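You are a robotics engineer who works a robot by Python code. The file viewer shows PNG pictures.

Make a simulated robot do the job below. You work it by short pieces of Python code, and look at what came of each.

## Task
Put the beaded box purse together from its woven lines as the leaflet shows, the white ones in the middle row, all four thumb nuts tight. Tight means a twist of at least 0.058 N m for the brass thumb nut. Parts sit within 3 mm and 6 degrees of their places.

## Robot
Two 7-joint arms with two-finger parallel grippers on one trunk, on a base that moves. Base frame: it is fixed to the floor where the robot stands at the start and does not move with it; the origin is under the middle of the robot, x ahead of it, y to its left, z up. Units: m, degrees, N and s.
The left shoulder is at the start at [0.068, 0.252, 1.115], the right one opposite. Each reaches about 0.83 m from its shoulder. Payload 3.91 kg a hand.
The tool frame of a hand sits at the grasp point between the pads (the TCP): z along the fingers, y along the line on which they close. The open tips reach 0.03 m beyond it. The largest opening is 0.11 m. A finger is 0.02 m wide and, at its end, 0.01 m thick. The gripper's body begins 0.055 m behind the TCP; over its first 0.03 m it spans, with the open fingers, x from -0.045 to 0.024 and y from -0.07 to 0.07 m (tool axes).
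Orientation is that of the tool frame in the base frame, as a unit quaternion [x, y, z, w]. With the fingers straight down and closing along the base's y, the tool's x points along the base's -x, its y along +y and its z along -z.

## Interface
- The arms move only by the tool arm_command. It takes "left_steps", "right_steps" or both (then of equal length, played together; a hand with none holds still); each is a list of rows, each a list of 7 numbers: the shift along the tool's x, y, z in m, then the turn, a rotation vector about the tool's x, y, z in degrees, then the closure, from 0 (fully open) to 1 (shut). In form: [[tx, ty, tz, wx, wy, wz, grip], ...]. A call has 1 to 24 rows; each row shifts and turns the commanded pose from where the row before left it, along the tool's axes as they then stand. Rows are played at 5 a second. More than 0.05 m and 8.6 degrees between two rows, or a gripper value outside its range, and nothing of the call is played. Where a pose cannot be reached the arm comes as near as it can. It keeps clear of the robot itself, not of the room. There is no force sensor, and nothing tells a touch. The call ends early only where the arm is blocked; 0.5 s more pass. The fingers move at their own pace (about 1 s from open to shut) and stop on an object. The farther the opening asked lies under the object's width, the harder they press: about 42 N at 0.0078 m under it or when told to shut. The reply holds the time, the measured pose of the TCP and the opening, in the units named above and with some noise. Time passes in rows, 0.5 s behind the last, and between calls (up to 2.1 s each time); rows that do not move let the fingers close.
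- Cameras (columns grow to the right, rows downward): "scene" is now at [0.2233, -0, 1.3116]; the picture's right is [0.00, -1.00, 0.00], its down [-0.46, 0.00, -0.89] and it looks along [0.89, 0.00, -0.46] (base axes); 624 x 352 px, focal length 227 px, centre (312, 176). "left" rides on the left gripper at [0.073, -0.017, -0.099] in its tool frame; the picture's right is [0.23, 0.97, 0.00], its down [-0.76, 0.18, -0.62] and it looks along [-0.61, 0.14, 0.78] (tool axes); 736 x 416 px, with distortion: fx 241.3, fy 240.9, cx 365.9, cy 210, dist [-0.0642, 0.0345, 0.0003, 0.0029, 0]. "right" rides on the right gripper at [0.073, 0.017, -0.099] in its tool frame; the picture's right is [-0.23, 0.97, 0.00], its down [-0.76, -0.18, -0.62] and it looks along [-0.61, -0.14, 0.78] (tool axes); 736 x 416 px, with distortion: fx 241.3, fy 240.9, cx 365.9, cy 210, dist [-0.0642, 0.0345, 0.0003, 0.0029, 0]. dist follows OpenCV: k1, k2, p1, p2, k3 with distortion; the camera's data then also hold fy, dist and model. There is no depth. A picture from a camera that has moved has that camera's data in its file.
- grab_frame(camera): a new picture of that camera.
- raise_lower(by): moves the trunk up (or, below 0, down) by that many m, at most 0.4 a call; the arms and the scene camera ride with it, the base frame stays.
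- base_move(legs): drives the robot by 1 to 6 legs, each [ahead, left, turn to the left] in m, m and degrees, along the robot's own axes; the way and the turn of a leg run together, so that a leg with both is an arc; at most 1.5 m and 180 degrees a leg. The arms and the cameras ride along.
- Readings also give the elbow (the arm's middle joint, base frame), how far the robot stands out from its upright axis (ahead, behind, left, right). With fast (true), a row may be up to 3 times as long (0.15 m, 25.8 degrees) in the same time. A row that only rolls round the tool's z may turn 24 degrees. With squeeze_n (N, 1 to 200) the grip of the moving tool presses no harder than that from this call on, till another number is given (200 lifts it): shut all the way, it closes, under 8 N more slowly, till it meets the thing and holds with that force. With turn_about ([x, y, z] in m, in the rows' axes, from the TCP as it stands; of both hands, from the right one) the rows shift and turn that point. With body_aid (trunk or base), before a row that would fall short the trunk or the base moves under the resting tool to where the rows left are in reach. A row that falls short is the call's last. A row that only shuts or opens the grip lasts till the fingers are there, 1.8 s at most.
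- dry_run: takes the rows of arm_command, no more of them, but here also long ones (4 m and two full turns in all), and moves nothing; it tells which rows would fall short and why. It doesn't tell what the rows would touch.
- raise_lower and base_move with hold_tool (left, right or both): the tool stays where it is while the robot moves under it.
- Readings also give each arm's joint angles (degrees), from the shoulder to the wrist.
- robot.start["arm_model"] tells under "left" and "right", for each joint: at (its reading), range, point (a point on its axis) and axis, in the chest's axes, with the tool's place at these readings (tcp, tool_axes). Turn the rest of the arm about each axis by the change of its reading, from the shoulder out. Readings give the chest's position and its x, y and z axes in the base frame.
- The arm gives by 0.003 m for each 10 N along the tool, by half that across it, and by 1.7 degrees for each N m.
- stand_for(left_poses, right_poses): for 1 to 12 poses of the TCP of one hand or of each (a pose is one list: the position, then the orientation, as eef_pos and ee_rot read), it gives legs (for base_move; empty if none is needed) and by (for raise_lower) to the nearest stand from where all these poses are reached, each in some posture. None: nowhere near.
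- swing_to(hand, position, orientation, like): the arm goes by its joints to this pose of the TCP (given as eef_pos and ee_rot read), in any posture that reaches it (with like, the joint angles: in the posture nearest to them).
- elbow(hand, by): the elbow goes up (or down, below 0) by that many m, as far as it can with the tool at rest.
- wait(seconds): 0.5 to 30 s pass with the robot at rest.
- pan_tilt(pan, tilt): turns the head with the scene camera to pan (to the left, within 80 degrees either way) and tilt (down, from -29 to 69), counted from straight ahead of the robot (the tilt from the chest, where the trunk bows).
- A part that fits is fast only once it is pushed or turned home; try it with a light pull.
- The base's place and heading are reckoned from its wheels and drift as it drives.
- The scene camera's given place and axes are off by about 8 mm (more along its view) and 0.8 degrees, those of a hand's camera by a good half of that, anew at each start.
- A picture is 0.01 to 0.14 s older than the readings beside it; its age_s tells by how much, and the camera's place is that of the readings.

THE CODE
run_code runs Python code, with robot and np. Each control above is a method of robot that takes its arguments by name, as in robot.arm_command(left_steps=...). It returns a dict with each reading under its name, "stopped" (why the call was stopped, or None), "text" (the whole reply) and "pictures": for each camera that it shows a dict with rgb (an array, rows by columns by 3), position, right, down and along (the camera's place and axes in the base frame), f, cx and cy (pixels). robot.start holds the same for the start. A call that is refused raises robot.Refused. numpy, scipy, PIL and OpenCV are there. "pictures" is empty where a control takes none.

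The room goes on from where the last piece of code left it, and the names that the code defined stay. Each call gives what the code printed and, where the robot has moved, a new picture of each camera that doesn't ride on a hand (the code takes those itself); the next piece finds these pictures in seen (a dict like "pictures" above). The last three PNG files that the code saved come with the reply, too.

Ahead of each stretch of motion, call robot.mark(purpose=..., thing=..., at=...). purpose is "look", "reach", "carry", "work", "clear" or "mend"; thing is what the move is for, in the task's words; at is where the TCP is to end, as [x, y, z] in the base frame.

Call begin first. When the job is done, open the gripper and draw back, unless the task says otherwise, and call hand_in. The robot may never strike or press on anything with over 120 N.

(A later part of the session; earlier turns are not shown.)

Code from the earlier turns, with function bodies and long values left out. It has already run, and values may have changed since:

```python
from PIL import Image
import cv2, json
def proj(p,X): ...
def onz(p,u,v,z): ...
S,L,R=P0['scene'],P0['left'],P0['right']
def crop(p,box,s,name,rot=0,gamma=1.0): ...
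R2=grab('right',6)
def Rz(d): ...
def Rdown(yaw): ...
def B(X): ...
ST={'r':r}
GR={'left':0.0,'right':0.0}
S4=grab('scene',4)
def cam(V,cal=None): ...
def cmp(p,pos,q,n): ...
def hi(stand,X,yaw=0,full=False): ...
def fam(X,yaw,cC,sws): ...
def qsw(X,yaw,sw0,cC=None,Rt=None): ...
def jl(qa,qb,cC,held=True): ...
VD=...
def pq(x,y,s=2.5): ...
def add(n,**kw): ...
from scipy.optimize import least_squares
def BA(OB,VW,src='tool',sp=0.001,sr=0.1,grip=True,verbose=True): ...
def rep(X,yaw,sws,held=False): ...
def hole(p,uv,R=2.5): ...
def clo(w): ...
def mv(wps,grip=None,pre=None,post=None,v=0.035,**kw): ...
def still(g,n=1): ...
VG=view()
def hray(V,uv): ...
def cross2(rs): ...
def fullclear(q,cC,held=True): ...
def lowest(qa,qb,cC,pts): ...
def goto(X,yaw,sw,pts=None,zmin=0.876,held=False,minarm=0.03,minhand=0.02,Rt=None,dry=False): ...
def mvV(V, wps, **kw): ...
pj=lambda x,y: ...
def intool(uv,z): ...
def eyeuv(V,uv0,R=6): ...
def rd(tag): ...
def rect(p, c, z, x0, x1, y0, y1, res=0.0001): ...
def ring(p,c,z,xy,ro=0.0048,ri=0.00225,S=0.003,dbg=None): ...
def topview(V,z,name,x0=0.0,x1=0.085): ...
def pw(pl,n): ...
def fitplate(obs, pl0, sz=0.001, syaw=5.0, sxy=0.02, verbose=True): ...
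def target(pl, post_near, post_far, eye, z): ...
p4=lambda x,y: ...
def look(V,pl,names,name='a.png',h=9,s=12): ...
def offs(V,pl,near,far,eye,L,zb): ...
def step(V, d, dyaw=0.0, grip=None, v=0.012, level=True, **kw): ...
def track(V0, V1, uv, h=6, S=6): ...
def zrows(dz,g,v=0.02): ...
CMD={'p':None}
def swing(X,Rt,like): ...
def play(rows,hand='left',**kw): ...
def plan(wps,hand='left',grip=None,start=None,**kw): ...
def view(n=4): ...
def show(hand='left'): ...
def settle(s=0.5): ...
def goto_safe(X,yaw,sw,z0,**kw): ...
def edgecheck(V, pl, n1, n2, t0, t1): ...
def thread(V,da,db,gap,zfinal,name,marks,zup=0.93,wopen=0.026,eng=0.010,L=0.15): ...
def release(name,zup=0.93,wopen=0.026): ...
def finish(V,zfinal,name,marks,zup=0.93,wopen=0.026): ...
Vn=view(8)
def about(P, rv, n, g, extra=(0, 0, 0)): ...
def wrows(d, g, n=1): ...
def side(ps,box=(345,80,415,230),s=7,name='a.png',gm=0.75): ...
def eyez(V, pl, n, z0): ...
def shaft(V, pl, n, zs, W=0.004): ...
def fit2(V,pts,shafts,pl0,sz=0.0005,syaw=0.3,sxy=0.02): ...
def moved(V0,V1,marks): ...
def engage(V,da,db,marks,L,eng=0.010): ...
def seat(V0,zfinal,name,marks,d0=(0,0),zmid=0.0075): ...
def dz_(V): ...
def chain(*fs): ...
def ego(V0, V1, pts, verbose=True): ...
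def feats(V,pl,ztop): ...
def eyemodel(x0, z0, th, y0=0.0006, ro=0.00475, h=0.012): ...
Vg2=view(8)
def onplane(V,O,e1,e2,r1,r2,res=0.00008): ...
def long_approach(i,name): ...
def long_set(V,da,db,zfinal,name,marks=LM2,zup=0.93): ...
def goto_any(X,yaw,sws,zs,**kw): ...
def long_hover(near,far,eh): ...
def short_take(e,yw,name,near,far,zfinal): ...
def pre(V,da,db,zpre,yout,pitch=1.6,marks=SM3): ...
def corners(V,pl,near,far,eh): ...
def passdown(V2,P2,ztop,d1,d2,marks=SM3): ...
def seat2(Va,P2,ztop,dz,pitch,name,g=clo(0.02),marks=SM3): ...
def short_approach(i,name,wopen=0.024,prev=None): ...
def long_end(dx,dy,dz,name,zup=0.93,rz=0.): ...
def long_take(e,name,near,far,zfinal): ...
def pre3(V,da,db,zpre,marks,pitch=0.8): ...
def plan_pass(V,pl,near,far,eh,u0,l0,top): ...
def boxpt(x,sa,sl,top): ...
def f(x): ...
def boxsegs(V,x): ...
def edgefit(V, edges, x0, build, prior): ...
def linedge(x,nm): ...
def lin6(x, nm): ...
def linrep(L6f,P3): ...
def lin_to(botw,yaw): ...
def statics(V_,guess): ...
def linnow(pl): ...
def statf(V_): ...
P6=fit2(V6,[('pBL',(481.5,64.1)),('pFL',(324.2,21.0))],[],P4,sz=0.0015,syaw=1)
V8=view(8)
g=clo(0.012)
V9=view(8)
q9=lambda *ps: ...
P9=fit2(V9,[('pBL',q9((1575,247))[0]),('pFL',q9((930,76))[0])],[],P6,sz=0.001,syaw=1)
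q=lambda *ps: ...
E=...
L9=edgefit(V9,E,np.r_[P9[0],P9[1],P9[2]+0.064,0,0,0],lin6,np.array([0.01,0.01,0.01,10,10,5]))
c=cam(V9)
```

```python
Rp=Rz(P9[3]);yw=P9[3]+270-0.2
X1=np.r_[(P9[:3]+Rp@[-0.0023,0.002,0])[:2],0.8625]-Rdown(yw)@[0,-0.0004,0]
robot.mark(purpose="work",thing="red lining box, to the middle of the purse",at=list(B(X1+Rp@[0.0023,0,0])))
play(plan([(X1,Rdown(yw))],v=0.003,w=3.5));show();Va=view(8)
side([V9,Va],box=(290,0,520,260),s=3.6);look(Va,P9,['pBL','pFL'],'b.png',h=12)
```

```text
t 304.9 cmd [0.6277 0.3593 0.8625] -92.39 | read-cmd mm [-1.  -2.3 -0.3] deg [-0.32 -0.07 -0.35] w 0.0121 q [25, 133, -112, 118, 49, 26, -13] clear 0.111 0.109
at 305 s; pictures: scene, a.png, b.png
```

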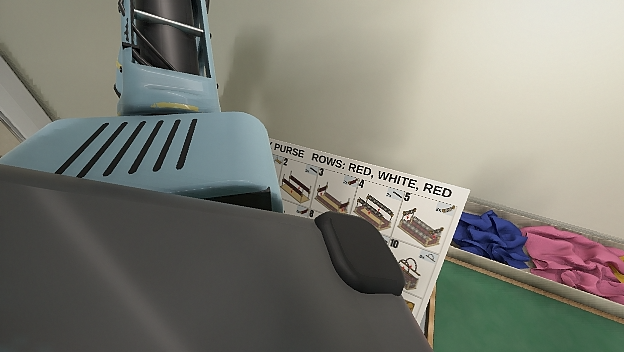

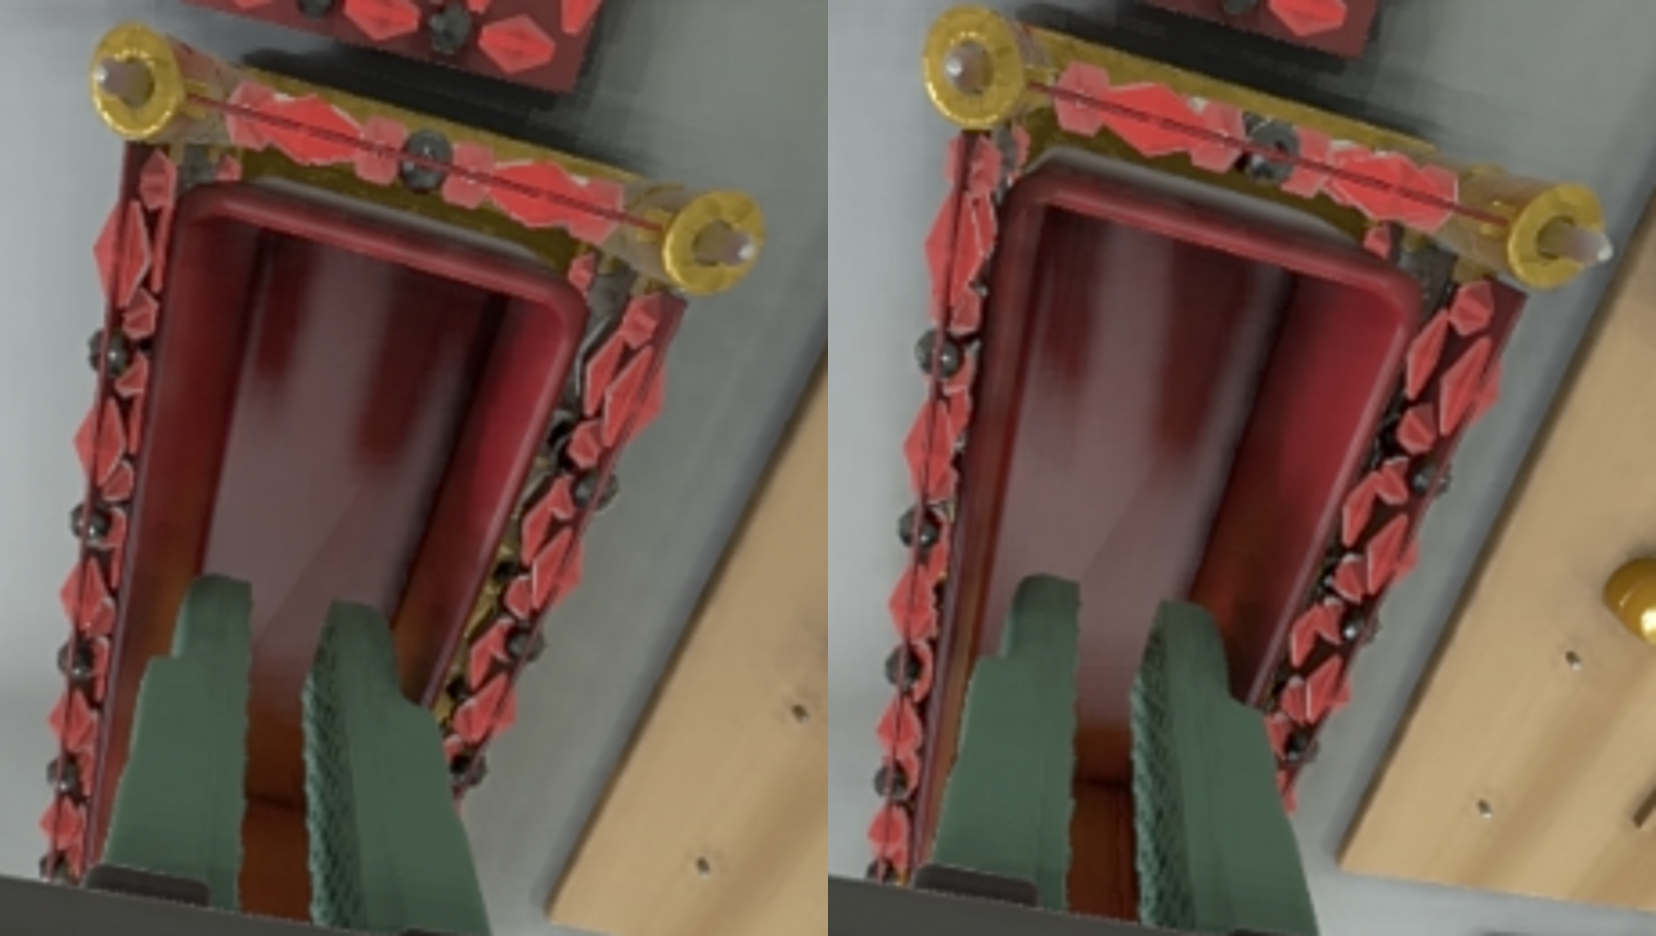

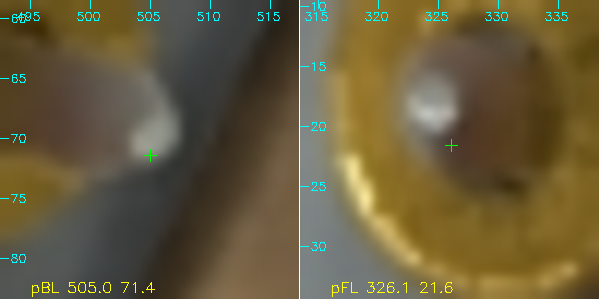

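```python
g=clo(0.030)
play(still(g),squeeze_n=200);show()
assert ST['r']['left_width']<0.0288
play(chain(lambda:wrows(Rp@[0.0016,0,0.001],g,1),lambda:wrows(Rp@[0.0006,0,-0.001],g,1)));Vb=view(6)
play(still(clo(0.018)));show();Vc=view(8)
side([Vb,Vc],box=(290,0,520,260),s=3.6);look(Vc,P9,['pBL','pFL'],'b.png',h=12)
crop(Vc,(310,30,480,250),6,'c.png',gamma=0.6)
```

```text
t 305.5 cmd [0.6277 0.3593 0.8625] -92.39 | read-cmd mm [-1.1 -2.2 -0.3] deg [-0.25  0.03 -0.35] w 0.0276 q [26, 133, -112, 118, 49, 26, -13] clear 0.110 0.109
t 306.7 cmd [0.6299 0.3592 0.8625] -92.39 | read-cmd mm [-1.5 -2.4 -0.6] deg [-0.25  0.03 -0.35] w 0.0177 q [25, 133, -112, 118, 49, 26, -12] clear 0.109 0.109
at 307 s; pictures: scene, a.png, b.png, c.png
```

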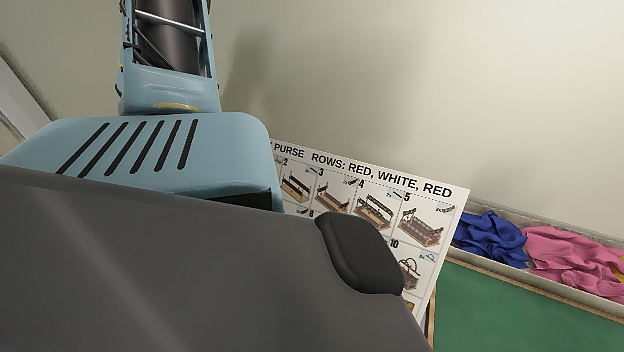

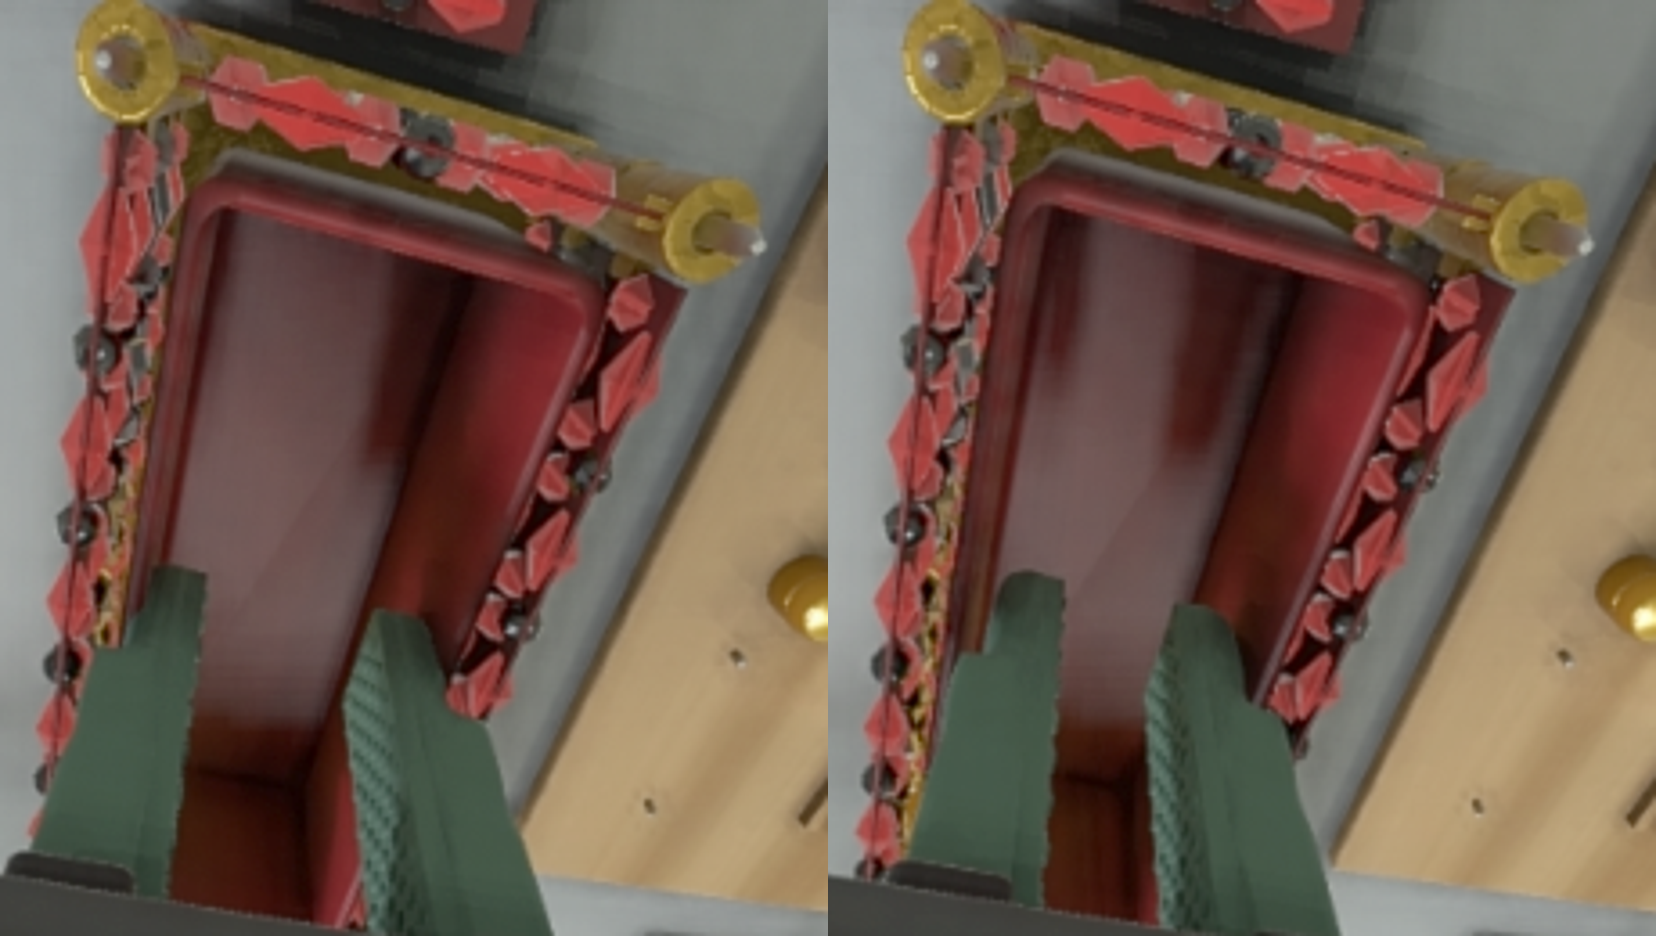

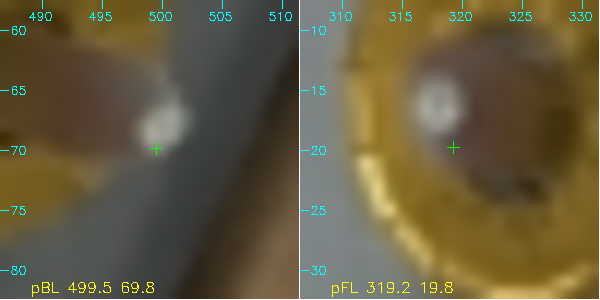

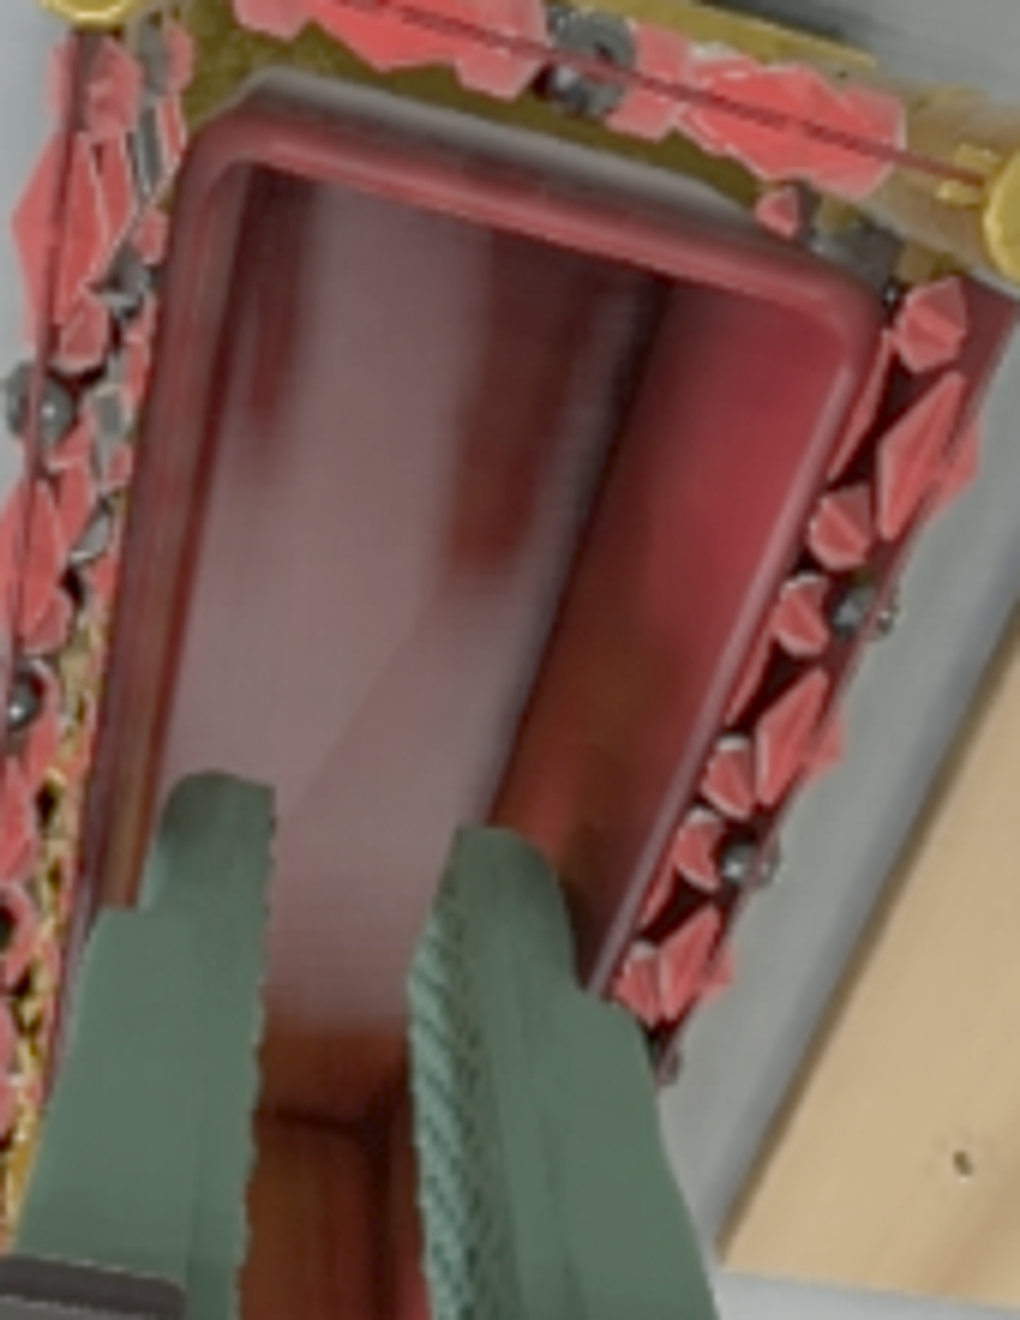

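```python
P9=fit2(Vc,[('pBL',(500.1,68.0)),('pFL',(318.0,16.2))],[],P9,sz=0.001,syaw=1)
E=[(('a-',1,1),q((265,162),(800,302))),(('l+',1,0),q((882,325),(607,1000))),(('l-',1,0),q((180,180),(45,1110))),(('l-',0,1),q((250,175),(160,790))),(('l+',0,1),q((668,285),(490,825))),(('a+',0,1),q((262,1105),(378,1130))),(('a-',0,0),q((280,72),(690,180)))]
L9=edgefit(Vc,E,np.r_[P9[0],P9[1],P9[2]+0.064,0,0,0],lin6,np.array([0.01,0.01,0.01,10,10,5]))
linrep(L9,P9)
items=[]
for nm in ['V_hov','VD','VE','VG','VP','VU','V3b','VN4']:
    if nm in globals():
        V_=globals()[nm];uv=proj(cam(V_),[0.586,0.468,0.79])[0];print(nm,uv,V_['tool'][0])
for nm in ['Vg','Vs','Vi','Vh2','Vg2','Vf','Ve']:
    V_=globals()[nm];uv=proj(cam(V_),[0.586,0.468,0.79])[0];print(nm,uv,V_['tool'][0])
```

```text
plate [ 0.6289  0.358   0.7836 -2.3976] sd [0.4  0.16 0.54 0.28] {'pBL': [-0.1, -0.1], 'pFL': [0.1, 0.0]}
[ 0.6296  0.3584  0.8497 -0.3539 -0.5996  0.7831] sd [0.0002 0.0001 0.0004 0.1611 0.2268 0.1526] [ 0.1  0.   0.1  0.  -0.4  0.3  0.6 -1.5 -0.1  0.3 -0.1  0.5 -0.1 -0.3]
top l- [[-24.9, 67.5, 65.4], [-24.5, -66.8, 66.2]]
top l+ [[25.9, 67.6, 66.0], [26.3, -66.7, 66.8]]
bottom l- [[-24.2, 67.1, 1.2], [-23.8, -67.2, 2.0]]
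bottom l+ [[26.6, 67.3, 1.8], [27.0, -67.0, 2.6]]
VD [275.2378 168.6471] [0.6797 0.37   0.9612]
VE [329.2921  -0.0554] [0.6307 0.3829 0.9151]
VG [332.4708  72.1197] [0.6229 0.4275 0.9158]
VP [307.2448 -65.2456] [0.6518 0.3526 0.9335]
VU [304.7663 -59.9416] [0.6517 0.3551 0.9291]
V3b [298.2266 -54.8772] [0.6536 0.3566 0.93  ]
VN4 [391.4773 -31.8344] [0.5891 0.3592 0.9115]
Vg [193.1289 150.01  ] [0.622 0.284 0.925]
Vs [132.8606 143.1034] [0.6158 0.2812 0.8698]
Vi [304.316 216.236] [0.6198 0.4306 0.8255]
Vh2 [302.9795 219.8175] [0.6198 0.4306 0.8207]
Vg2 [305.0405 214.2971] [0.6198 0.4306 0.8282]
Vf [303.7252 212.4761] [0.6207 0.4301 0.8263]
Ve [304.0521 209.8562] [0.6198 0.4301 0.8259]
at 307 s; pictures: none, as the robot has not moved
```

```python
PL=np.array([0.6289,0.3578,0.7836,-2.3])
def tl(V_,box,s,gm=0.65):
    a=(255*(V_['rgb']/255.)**gm).astype(np.uint8);im=np.array(Image.fromarray(a).crop(box).resize((int((box[2]-box[0])*s),int((box[3]-box[1])*s)),Image.BICUBIC))
    for u in range((box[0]//10+1)*10,box[2],10): x=int((u-box[0]+.5)*s);cv2.line(im,(x,0),(x,8),(0,255,255),1);cv2.putText(im,str(u),(x-12,20),0,0.4,(0,255,255),1)
    for v in range((box[1]//10+1)*10,box[3],10): y=int((v-box[1]+.5)*s);cv2.line(im,(0,y),(8,y),(0,255,255),1);cv2.putText(im,str(v),(10,y+4),0,0.4,(0,255,255),1)
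    return im
Image.fromarray(np.hstack([tl(VD,(230,110,330,230),8),tl(VG,(250,20,420,140),8)[:, :1000]])).save('a.png')
Image.fromarray(np.hstack([tl(Vg2,(250,100,370,270),6),tl(Vn,(0,0,170,240),4.25)])).save('b.png')
```

```text
at 307 s; pictures: a.png, b.png
```

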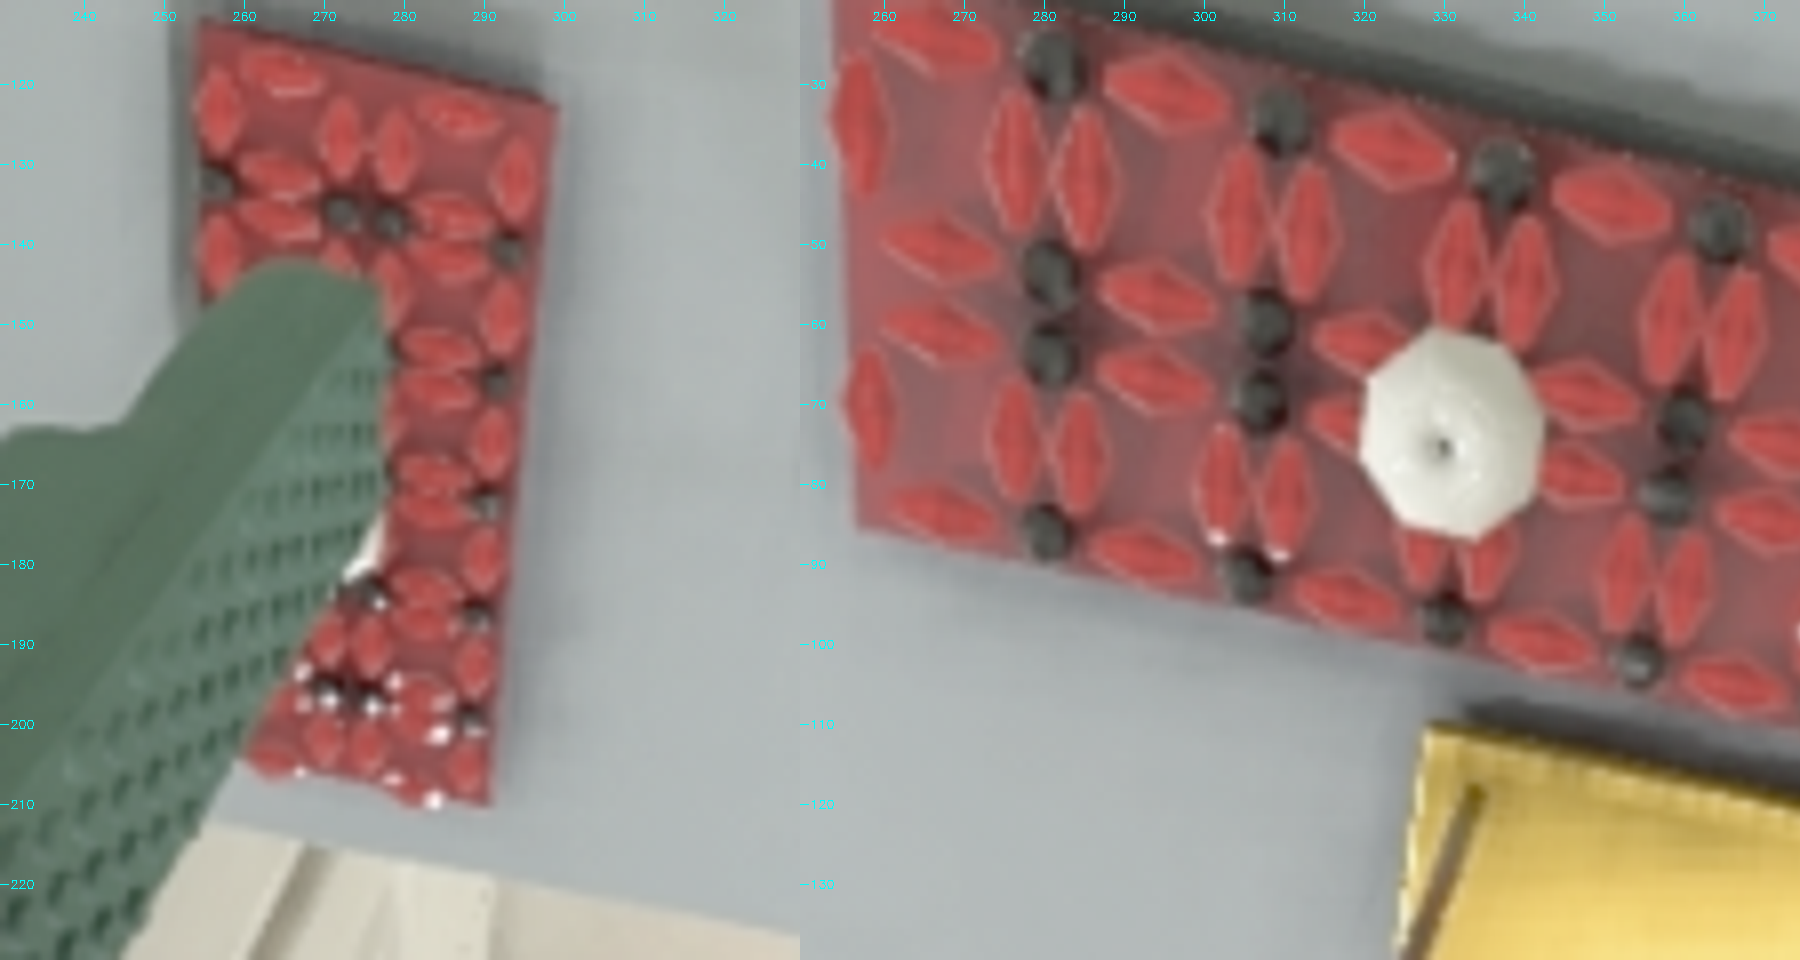

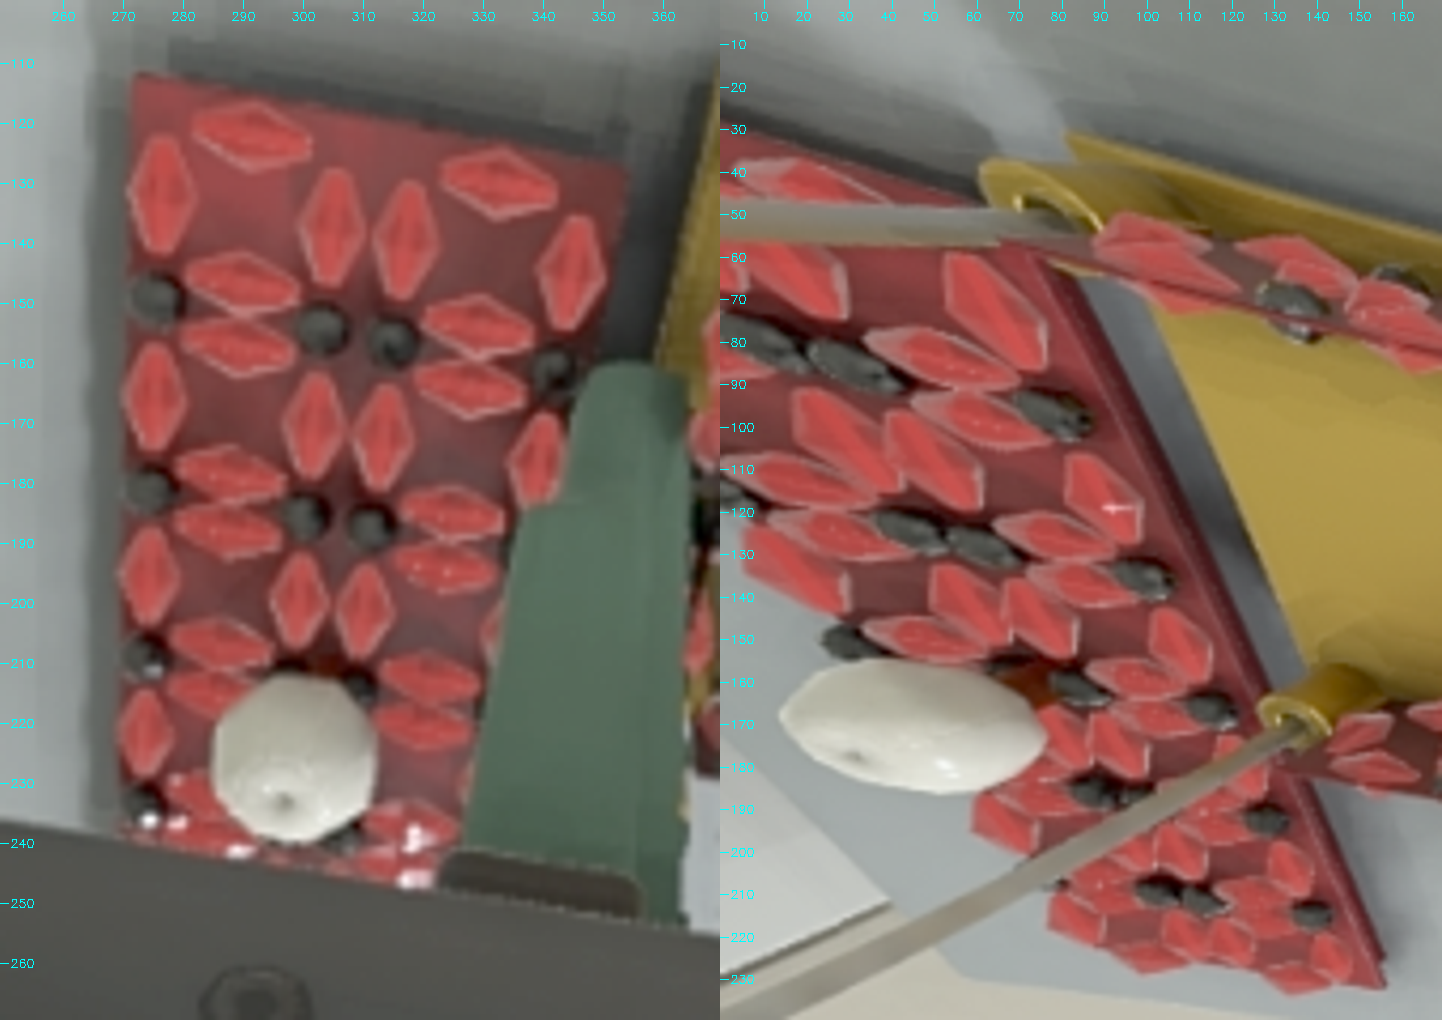

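```python
def lidpt(x,k):
    # x: a,l,yaw,L,W,ztop,zknob,thick
    if k=='knob': return np.array([x[0],x[1],x[6]])
    return Rz(x[2])@[k[0]*x[3]/2,k[1]*x[4]/2,0]+[x[0],x[1],x[5]-(x[7] if len(k)>2 else 0)]
ob=[(VD,(1,1),253.7,112.2),(VD,(1,-1),299.4,122.5),(VD,(-1,-1),291.2,210.2),(VG,(-1,-1),256.5,85.5),(VG,'knob',329.8,75.3),(Vg2,(1,1),271.7,111.6),(Vg2,(1,-1),354.2,127.2),(Vg2,'knob',296.8,233),(Vn,(-1,-1),156,231.7),(Vn,(-1,-1,0),156,224.5),(Vn,'knob',31.5,177)]
ids={id(VD):0,id(VG):1,id(Vg2):2,id(Vn):3}
def f(x): return np.concatenate([(proj(cam(V_),lidpt(x,k)+x[8+3*ids[id(V_)]:11+3*ids[id(V_)]])[0]-(u,v))/0.4 for V_,k,u,v in ob]+[x[8:]/0.001])
s=least_squares(f,np.r_[0.586,0.468,0,0.134,0.05,0.789,0.81,0.004,np.zeros(12)],x_scale=np.r_[1e-3,1e-3,1,1e-3*np.ones(17)],loss='soft_l1')
LID=s.x[:8];print(LID,np.sqrt(np.diag(np.linalg.inv(s.jac.T@s.jac)))[:8].round(4));print((f(s.x)[:22]*0.4).round(1))
# knob: side view on the plane through its axis
V_=Vn;c=cam(V_);K=np.array([LID[0],LID[1],0])+s.x[17:20];d=K-np.array(c['position']);d[2]=0;d/=np.linalg.norm(d);e1=np.cross(d,[0,0,1.])
im=onplane(V_,K+[0,0,0.78],e1,np.array([0,0,-1.]),(-0.02,0.02),(-0.05,0.005),res=0.00006);im=(255*(im/255.)**0.65).astype(np.uint8).copy()
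for z in range(0,46,5): cv2.line(im,(0,int((50-z)/0.06)),(666,int((50-z)/0.06)),(0,255,255),1);cv2.putText(im,str(z),(2,int((50-z)/0.06)-2),0,0.5,(255,255,255),1)
for x_ in (-10,0,10): cv2.line(im,(int((x_+20)/0.06),0),(int((x_+20)/0.06),900),(0,255,255),1)
print('view elevation',np.degrees(np.arctan2(c['position'][2]-0.8,np.linalg.norm((K-c['position'])[:2]))))
Image.fromarray(im).save('a.png')
```

```text
[ 0.5862  0.4691 -1.2554  0.1302  0.0497  0.7872  0.8138  0.0027] [0.0008 0.0007 0.1766 0.0009 0.0005 0.0014 0.0013 0.0059]
[ 0.7  0.  -0.7  0.1 -0.1 -0.2  0.1  0.1 -0.1 -0.1  0.1 -0.1  0.1  0.2 -0.2 -0.1 -0.1  0.1  2.1  5.2 -0.1 -0.4]
view elevation 32.91806276781904
at 307 s; pictures: a.png
```

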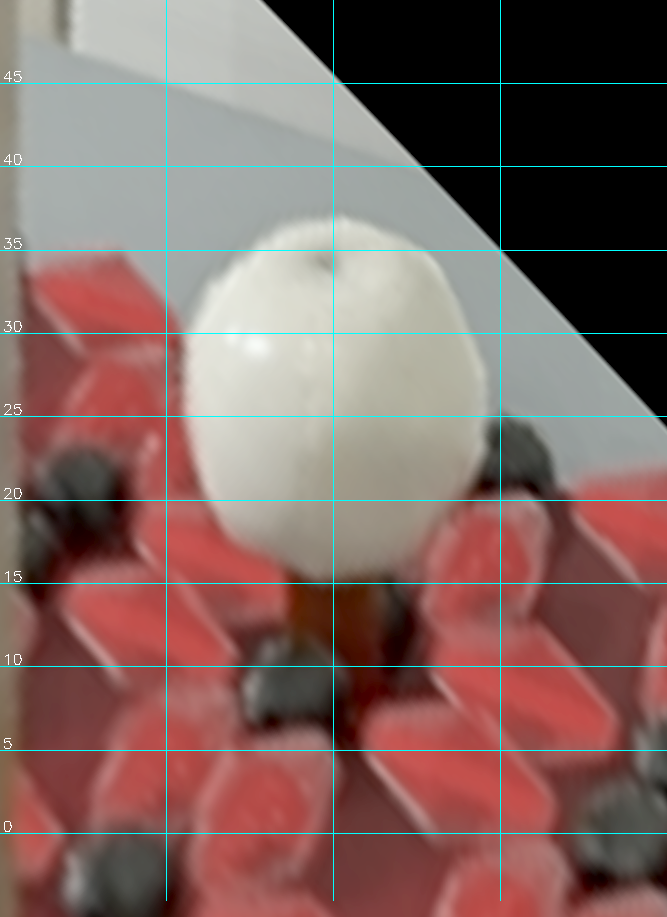

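```python
ims=[]
for nm in ['S','S2','S3','S4','S5','S6','S7','P1']:
    a=globals()[nm]['rgb'];ims.append(cv2.resize(a,(468,264),interpolation=cv2.INTER_AREA))
for nm in ['L','R','R2','L2','R5','L7','L3','L6']:
    a=globals()[nm]['rgb'];ims.append(cv2.resize(a,(468,264),interpolation=cv2.INTER_AREA))
Image.fromarray(np.vstack([np.hstack(ims[i:i+4]) for i in range(0,16,4)])).save('a.png')
```

```text
Traceback (most recent call last):
  File "code202", line 6, in <module>
    a=globals()[nm]['rgb'];ims.append(cv2.resize(a,(468,264),interpolation=cv2.INTER_AREA))
      ~~~~~~~~~~~~~^^^^^^^
IndexError: only integers, slices (`:`), ellipsis (`...`), numpy.newaxis (`None`) and integer or boolean arrays are valid indices
at 307 s; pictures: none, as the robot has not moved
```

```python
ims=[]
for nm in ['S','S2','S3','S4','S5','S6','S7','P1','R','R2','L2','R5','L7','L3','L6','p']:
    o=globals().get(nm)
    if isinstance(o,dict) and 'rgb' in o:
        im=cv2.resize(o['rgb'],(468,264),interpolation=cv2.INTER_AREA);cv2.putText(im,nm,(5,20),0,0.7,(255,255,0),2);ims.append(im)
while len(ims)%4: ims.append(np.zeros_like(ims[0]))
Image.fromarray(np.vstack([np.hstack(ims[i:i+4]) for i in range(0,len(ims),4)])).save('a.png')
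```

```text
at 307 s; pictures: a.png
```

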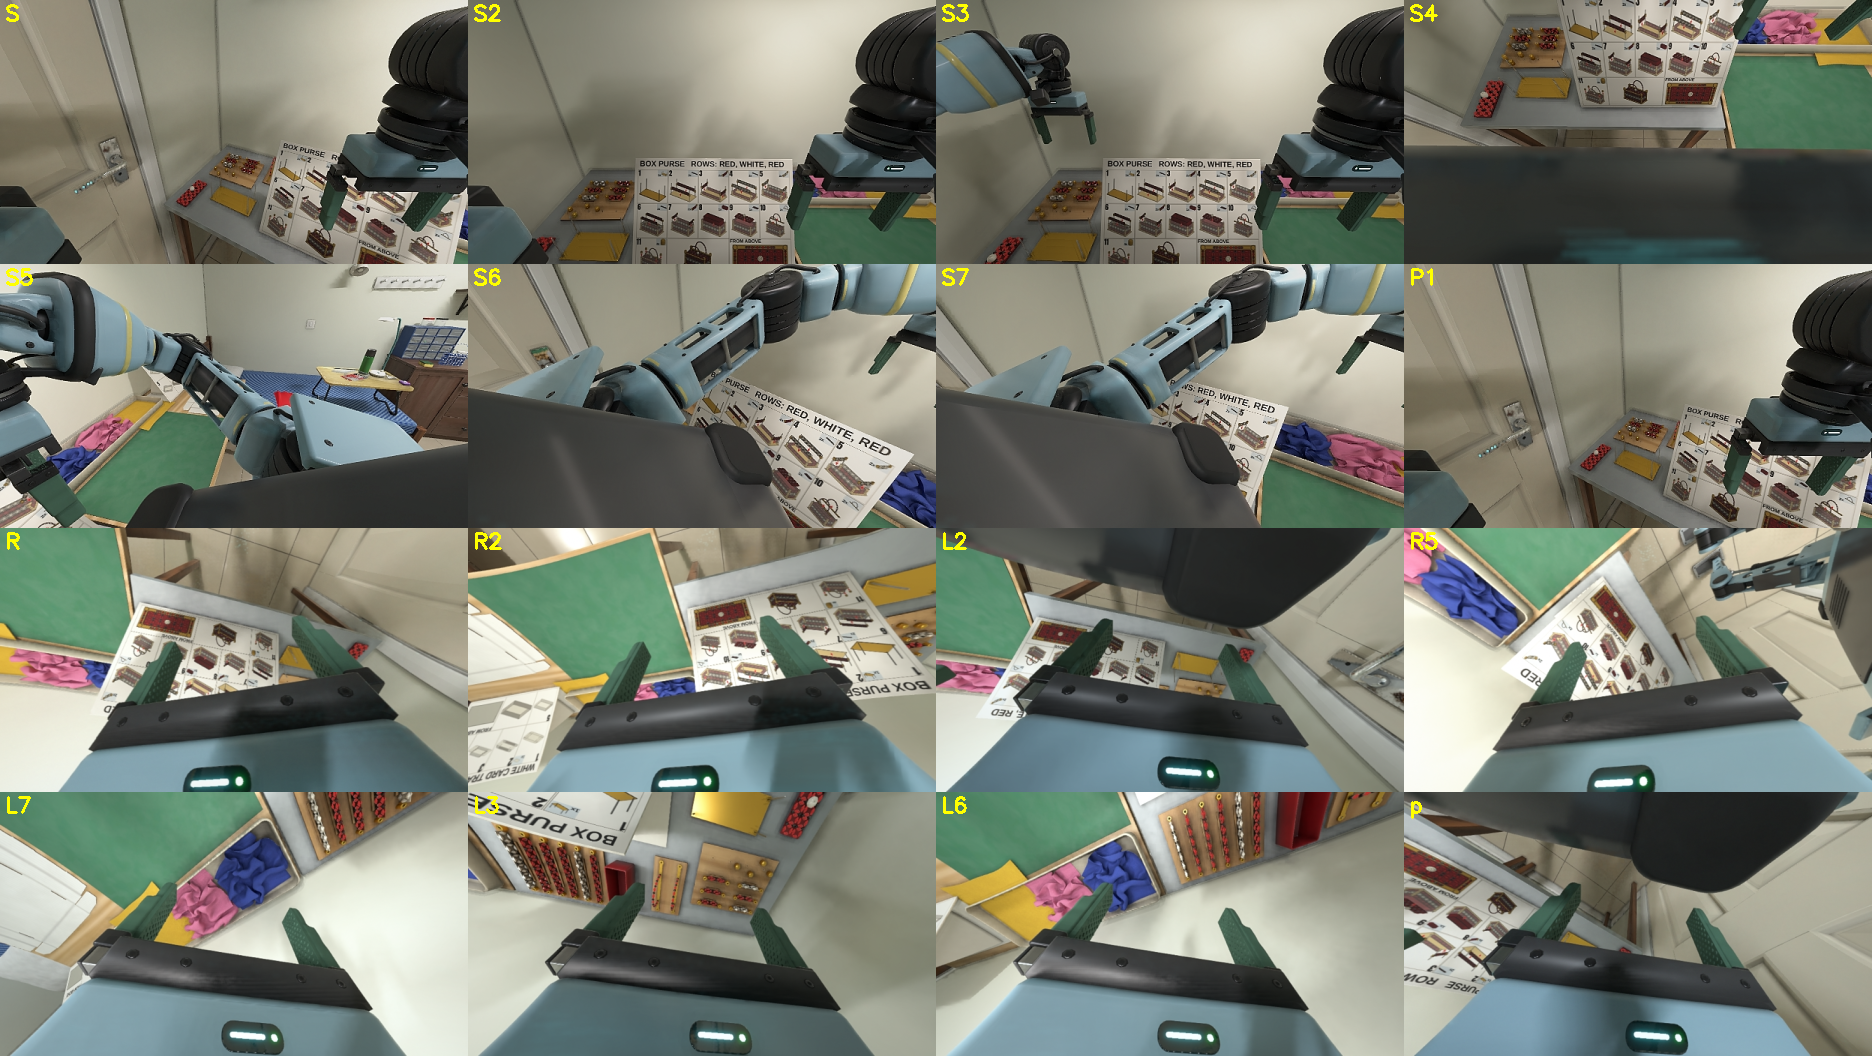

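```python
a=np.array(Image.fromarray(S4['rgb']).crop((220,50,450,150)).resize((1840,800),Image.LANCZOS))
b=np.array(Image.fromarray(S['rgb']).crop((345,240,624,352)).resize((1840,739),Image.LANCZOS))
Image.fromarray(np.vstack([a,b])).save('a.png')
crop(R2,(340,60,620,200),6,'b.png',rot=180)
```

```text
at 307 s; pictures: a.png, b.png
```

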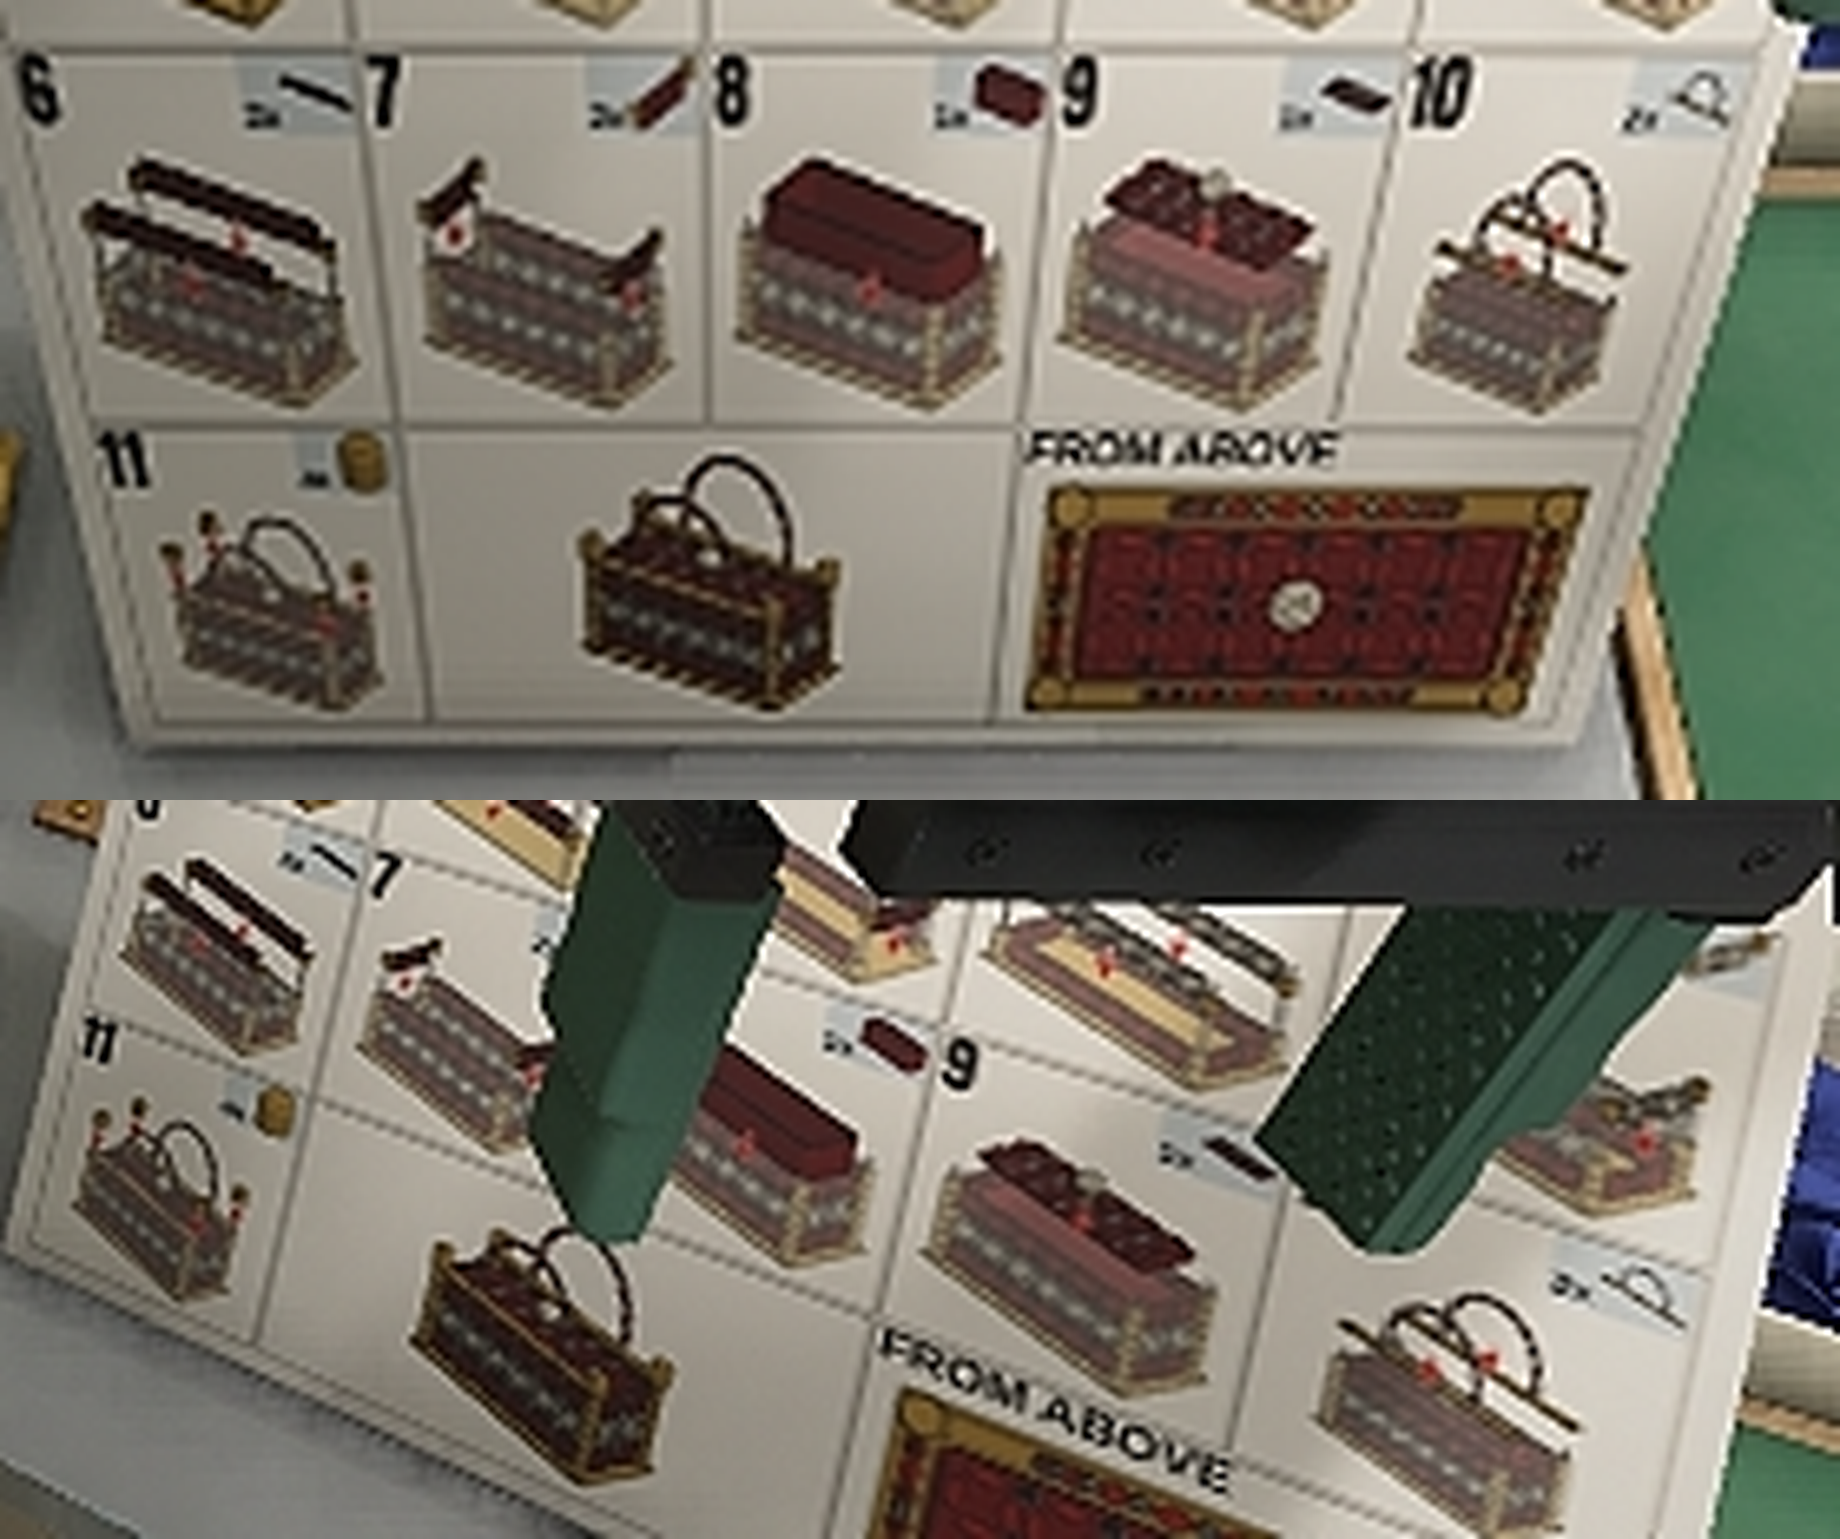

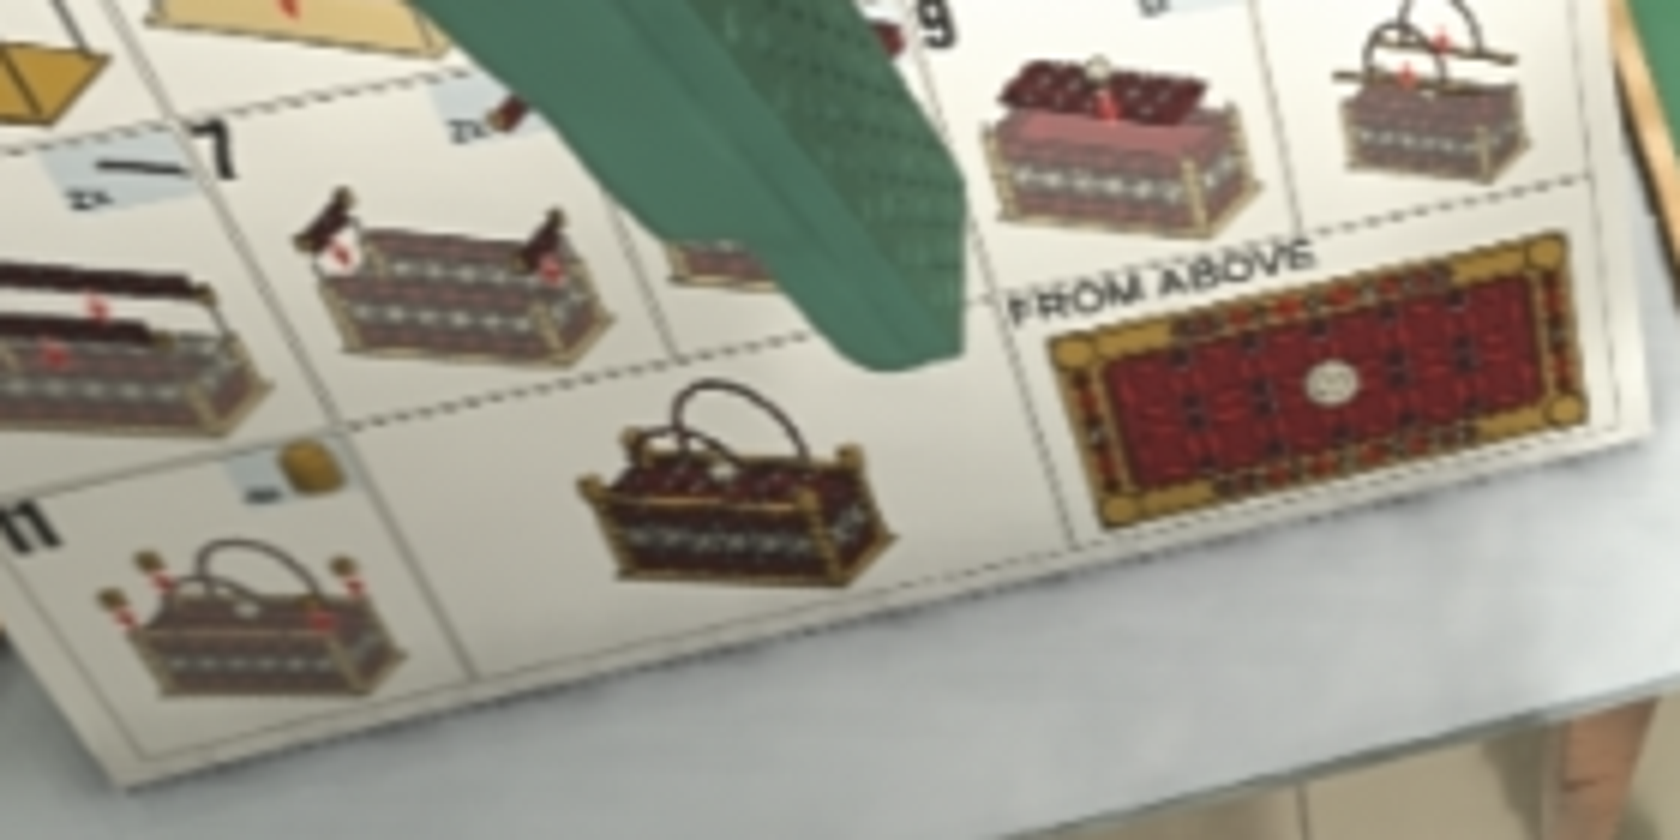

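```python
import inspect
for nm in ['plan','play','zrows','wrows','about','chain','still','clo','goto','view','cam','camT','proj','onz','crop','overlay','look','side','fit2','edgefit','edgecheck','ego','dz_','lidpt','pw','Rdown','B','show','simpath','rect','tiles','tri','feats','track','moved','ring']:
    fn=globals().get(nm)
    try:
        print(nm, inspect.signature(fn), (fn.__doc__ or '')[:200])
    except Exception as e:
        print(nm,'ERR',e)
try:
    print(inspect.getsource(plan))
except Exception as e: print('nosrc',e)
print(CMD, GR, LID, PL)
show()
```

```text
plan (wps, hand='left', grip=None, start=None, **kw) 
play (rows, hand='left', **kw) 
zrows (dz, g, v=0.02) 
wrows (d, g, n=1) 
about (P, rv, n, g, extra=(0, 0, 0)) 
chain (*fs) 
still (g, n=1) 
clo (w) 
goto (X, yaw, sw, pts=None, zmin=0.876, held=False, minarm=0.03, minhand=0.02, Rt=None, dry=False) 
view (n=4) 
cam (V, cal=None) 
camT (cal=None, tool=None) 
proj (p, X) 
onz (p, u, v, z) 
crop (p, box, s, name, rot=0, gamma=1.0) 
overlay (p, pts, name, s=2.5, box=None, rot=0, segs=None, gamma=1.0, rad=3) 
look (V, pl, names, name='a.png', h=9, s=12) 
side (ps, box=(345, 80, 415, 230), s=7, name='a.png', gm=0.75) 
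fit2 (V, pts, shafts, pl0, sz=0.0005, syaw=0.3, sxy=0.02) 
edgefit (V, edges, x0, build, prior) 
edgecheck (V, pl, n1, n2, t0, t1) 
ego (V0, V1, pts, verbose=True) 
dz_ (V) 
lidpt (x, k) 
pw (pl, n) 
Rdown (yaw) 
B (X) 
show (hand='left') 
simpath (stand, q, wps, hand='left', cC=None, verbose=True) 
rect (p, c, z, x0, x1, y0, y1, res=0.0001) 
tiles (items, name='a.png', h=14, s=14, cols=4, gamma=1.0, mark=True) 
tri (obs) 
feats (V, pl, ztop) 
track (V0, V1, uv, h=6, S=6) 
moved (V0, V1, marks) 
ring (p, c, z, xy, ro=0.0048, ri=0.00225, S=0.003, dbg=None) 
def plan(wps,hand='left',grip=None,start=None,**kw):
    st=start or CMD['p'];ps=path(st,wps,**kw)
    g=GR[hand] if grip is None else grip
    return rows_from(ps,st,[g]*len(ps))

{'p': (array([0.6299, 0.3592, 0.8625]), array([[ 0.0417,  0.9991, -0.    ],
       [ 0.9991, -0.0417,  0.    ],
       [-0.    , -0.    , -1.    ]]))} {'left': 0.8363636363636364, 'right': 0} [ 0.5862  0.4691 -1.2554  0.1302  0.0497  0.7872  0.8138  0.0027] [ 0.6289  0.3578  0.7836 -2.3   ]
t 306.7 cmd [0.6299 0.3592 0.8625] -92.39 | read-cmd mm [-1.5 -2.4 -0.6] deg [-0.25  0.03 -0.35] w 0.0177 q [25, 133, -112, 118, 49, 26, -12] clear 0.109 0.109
at 307 s; pictures: none, as the robot has not moved
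```

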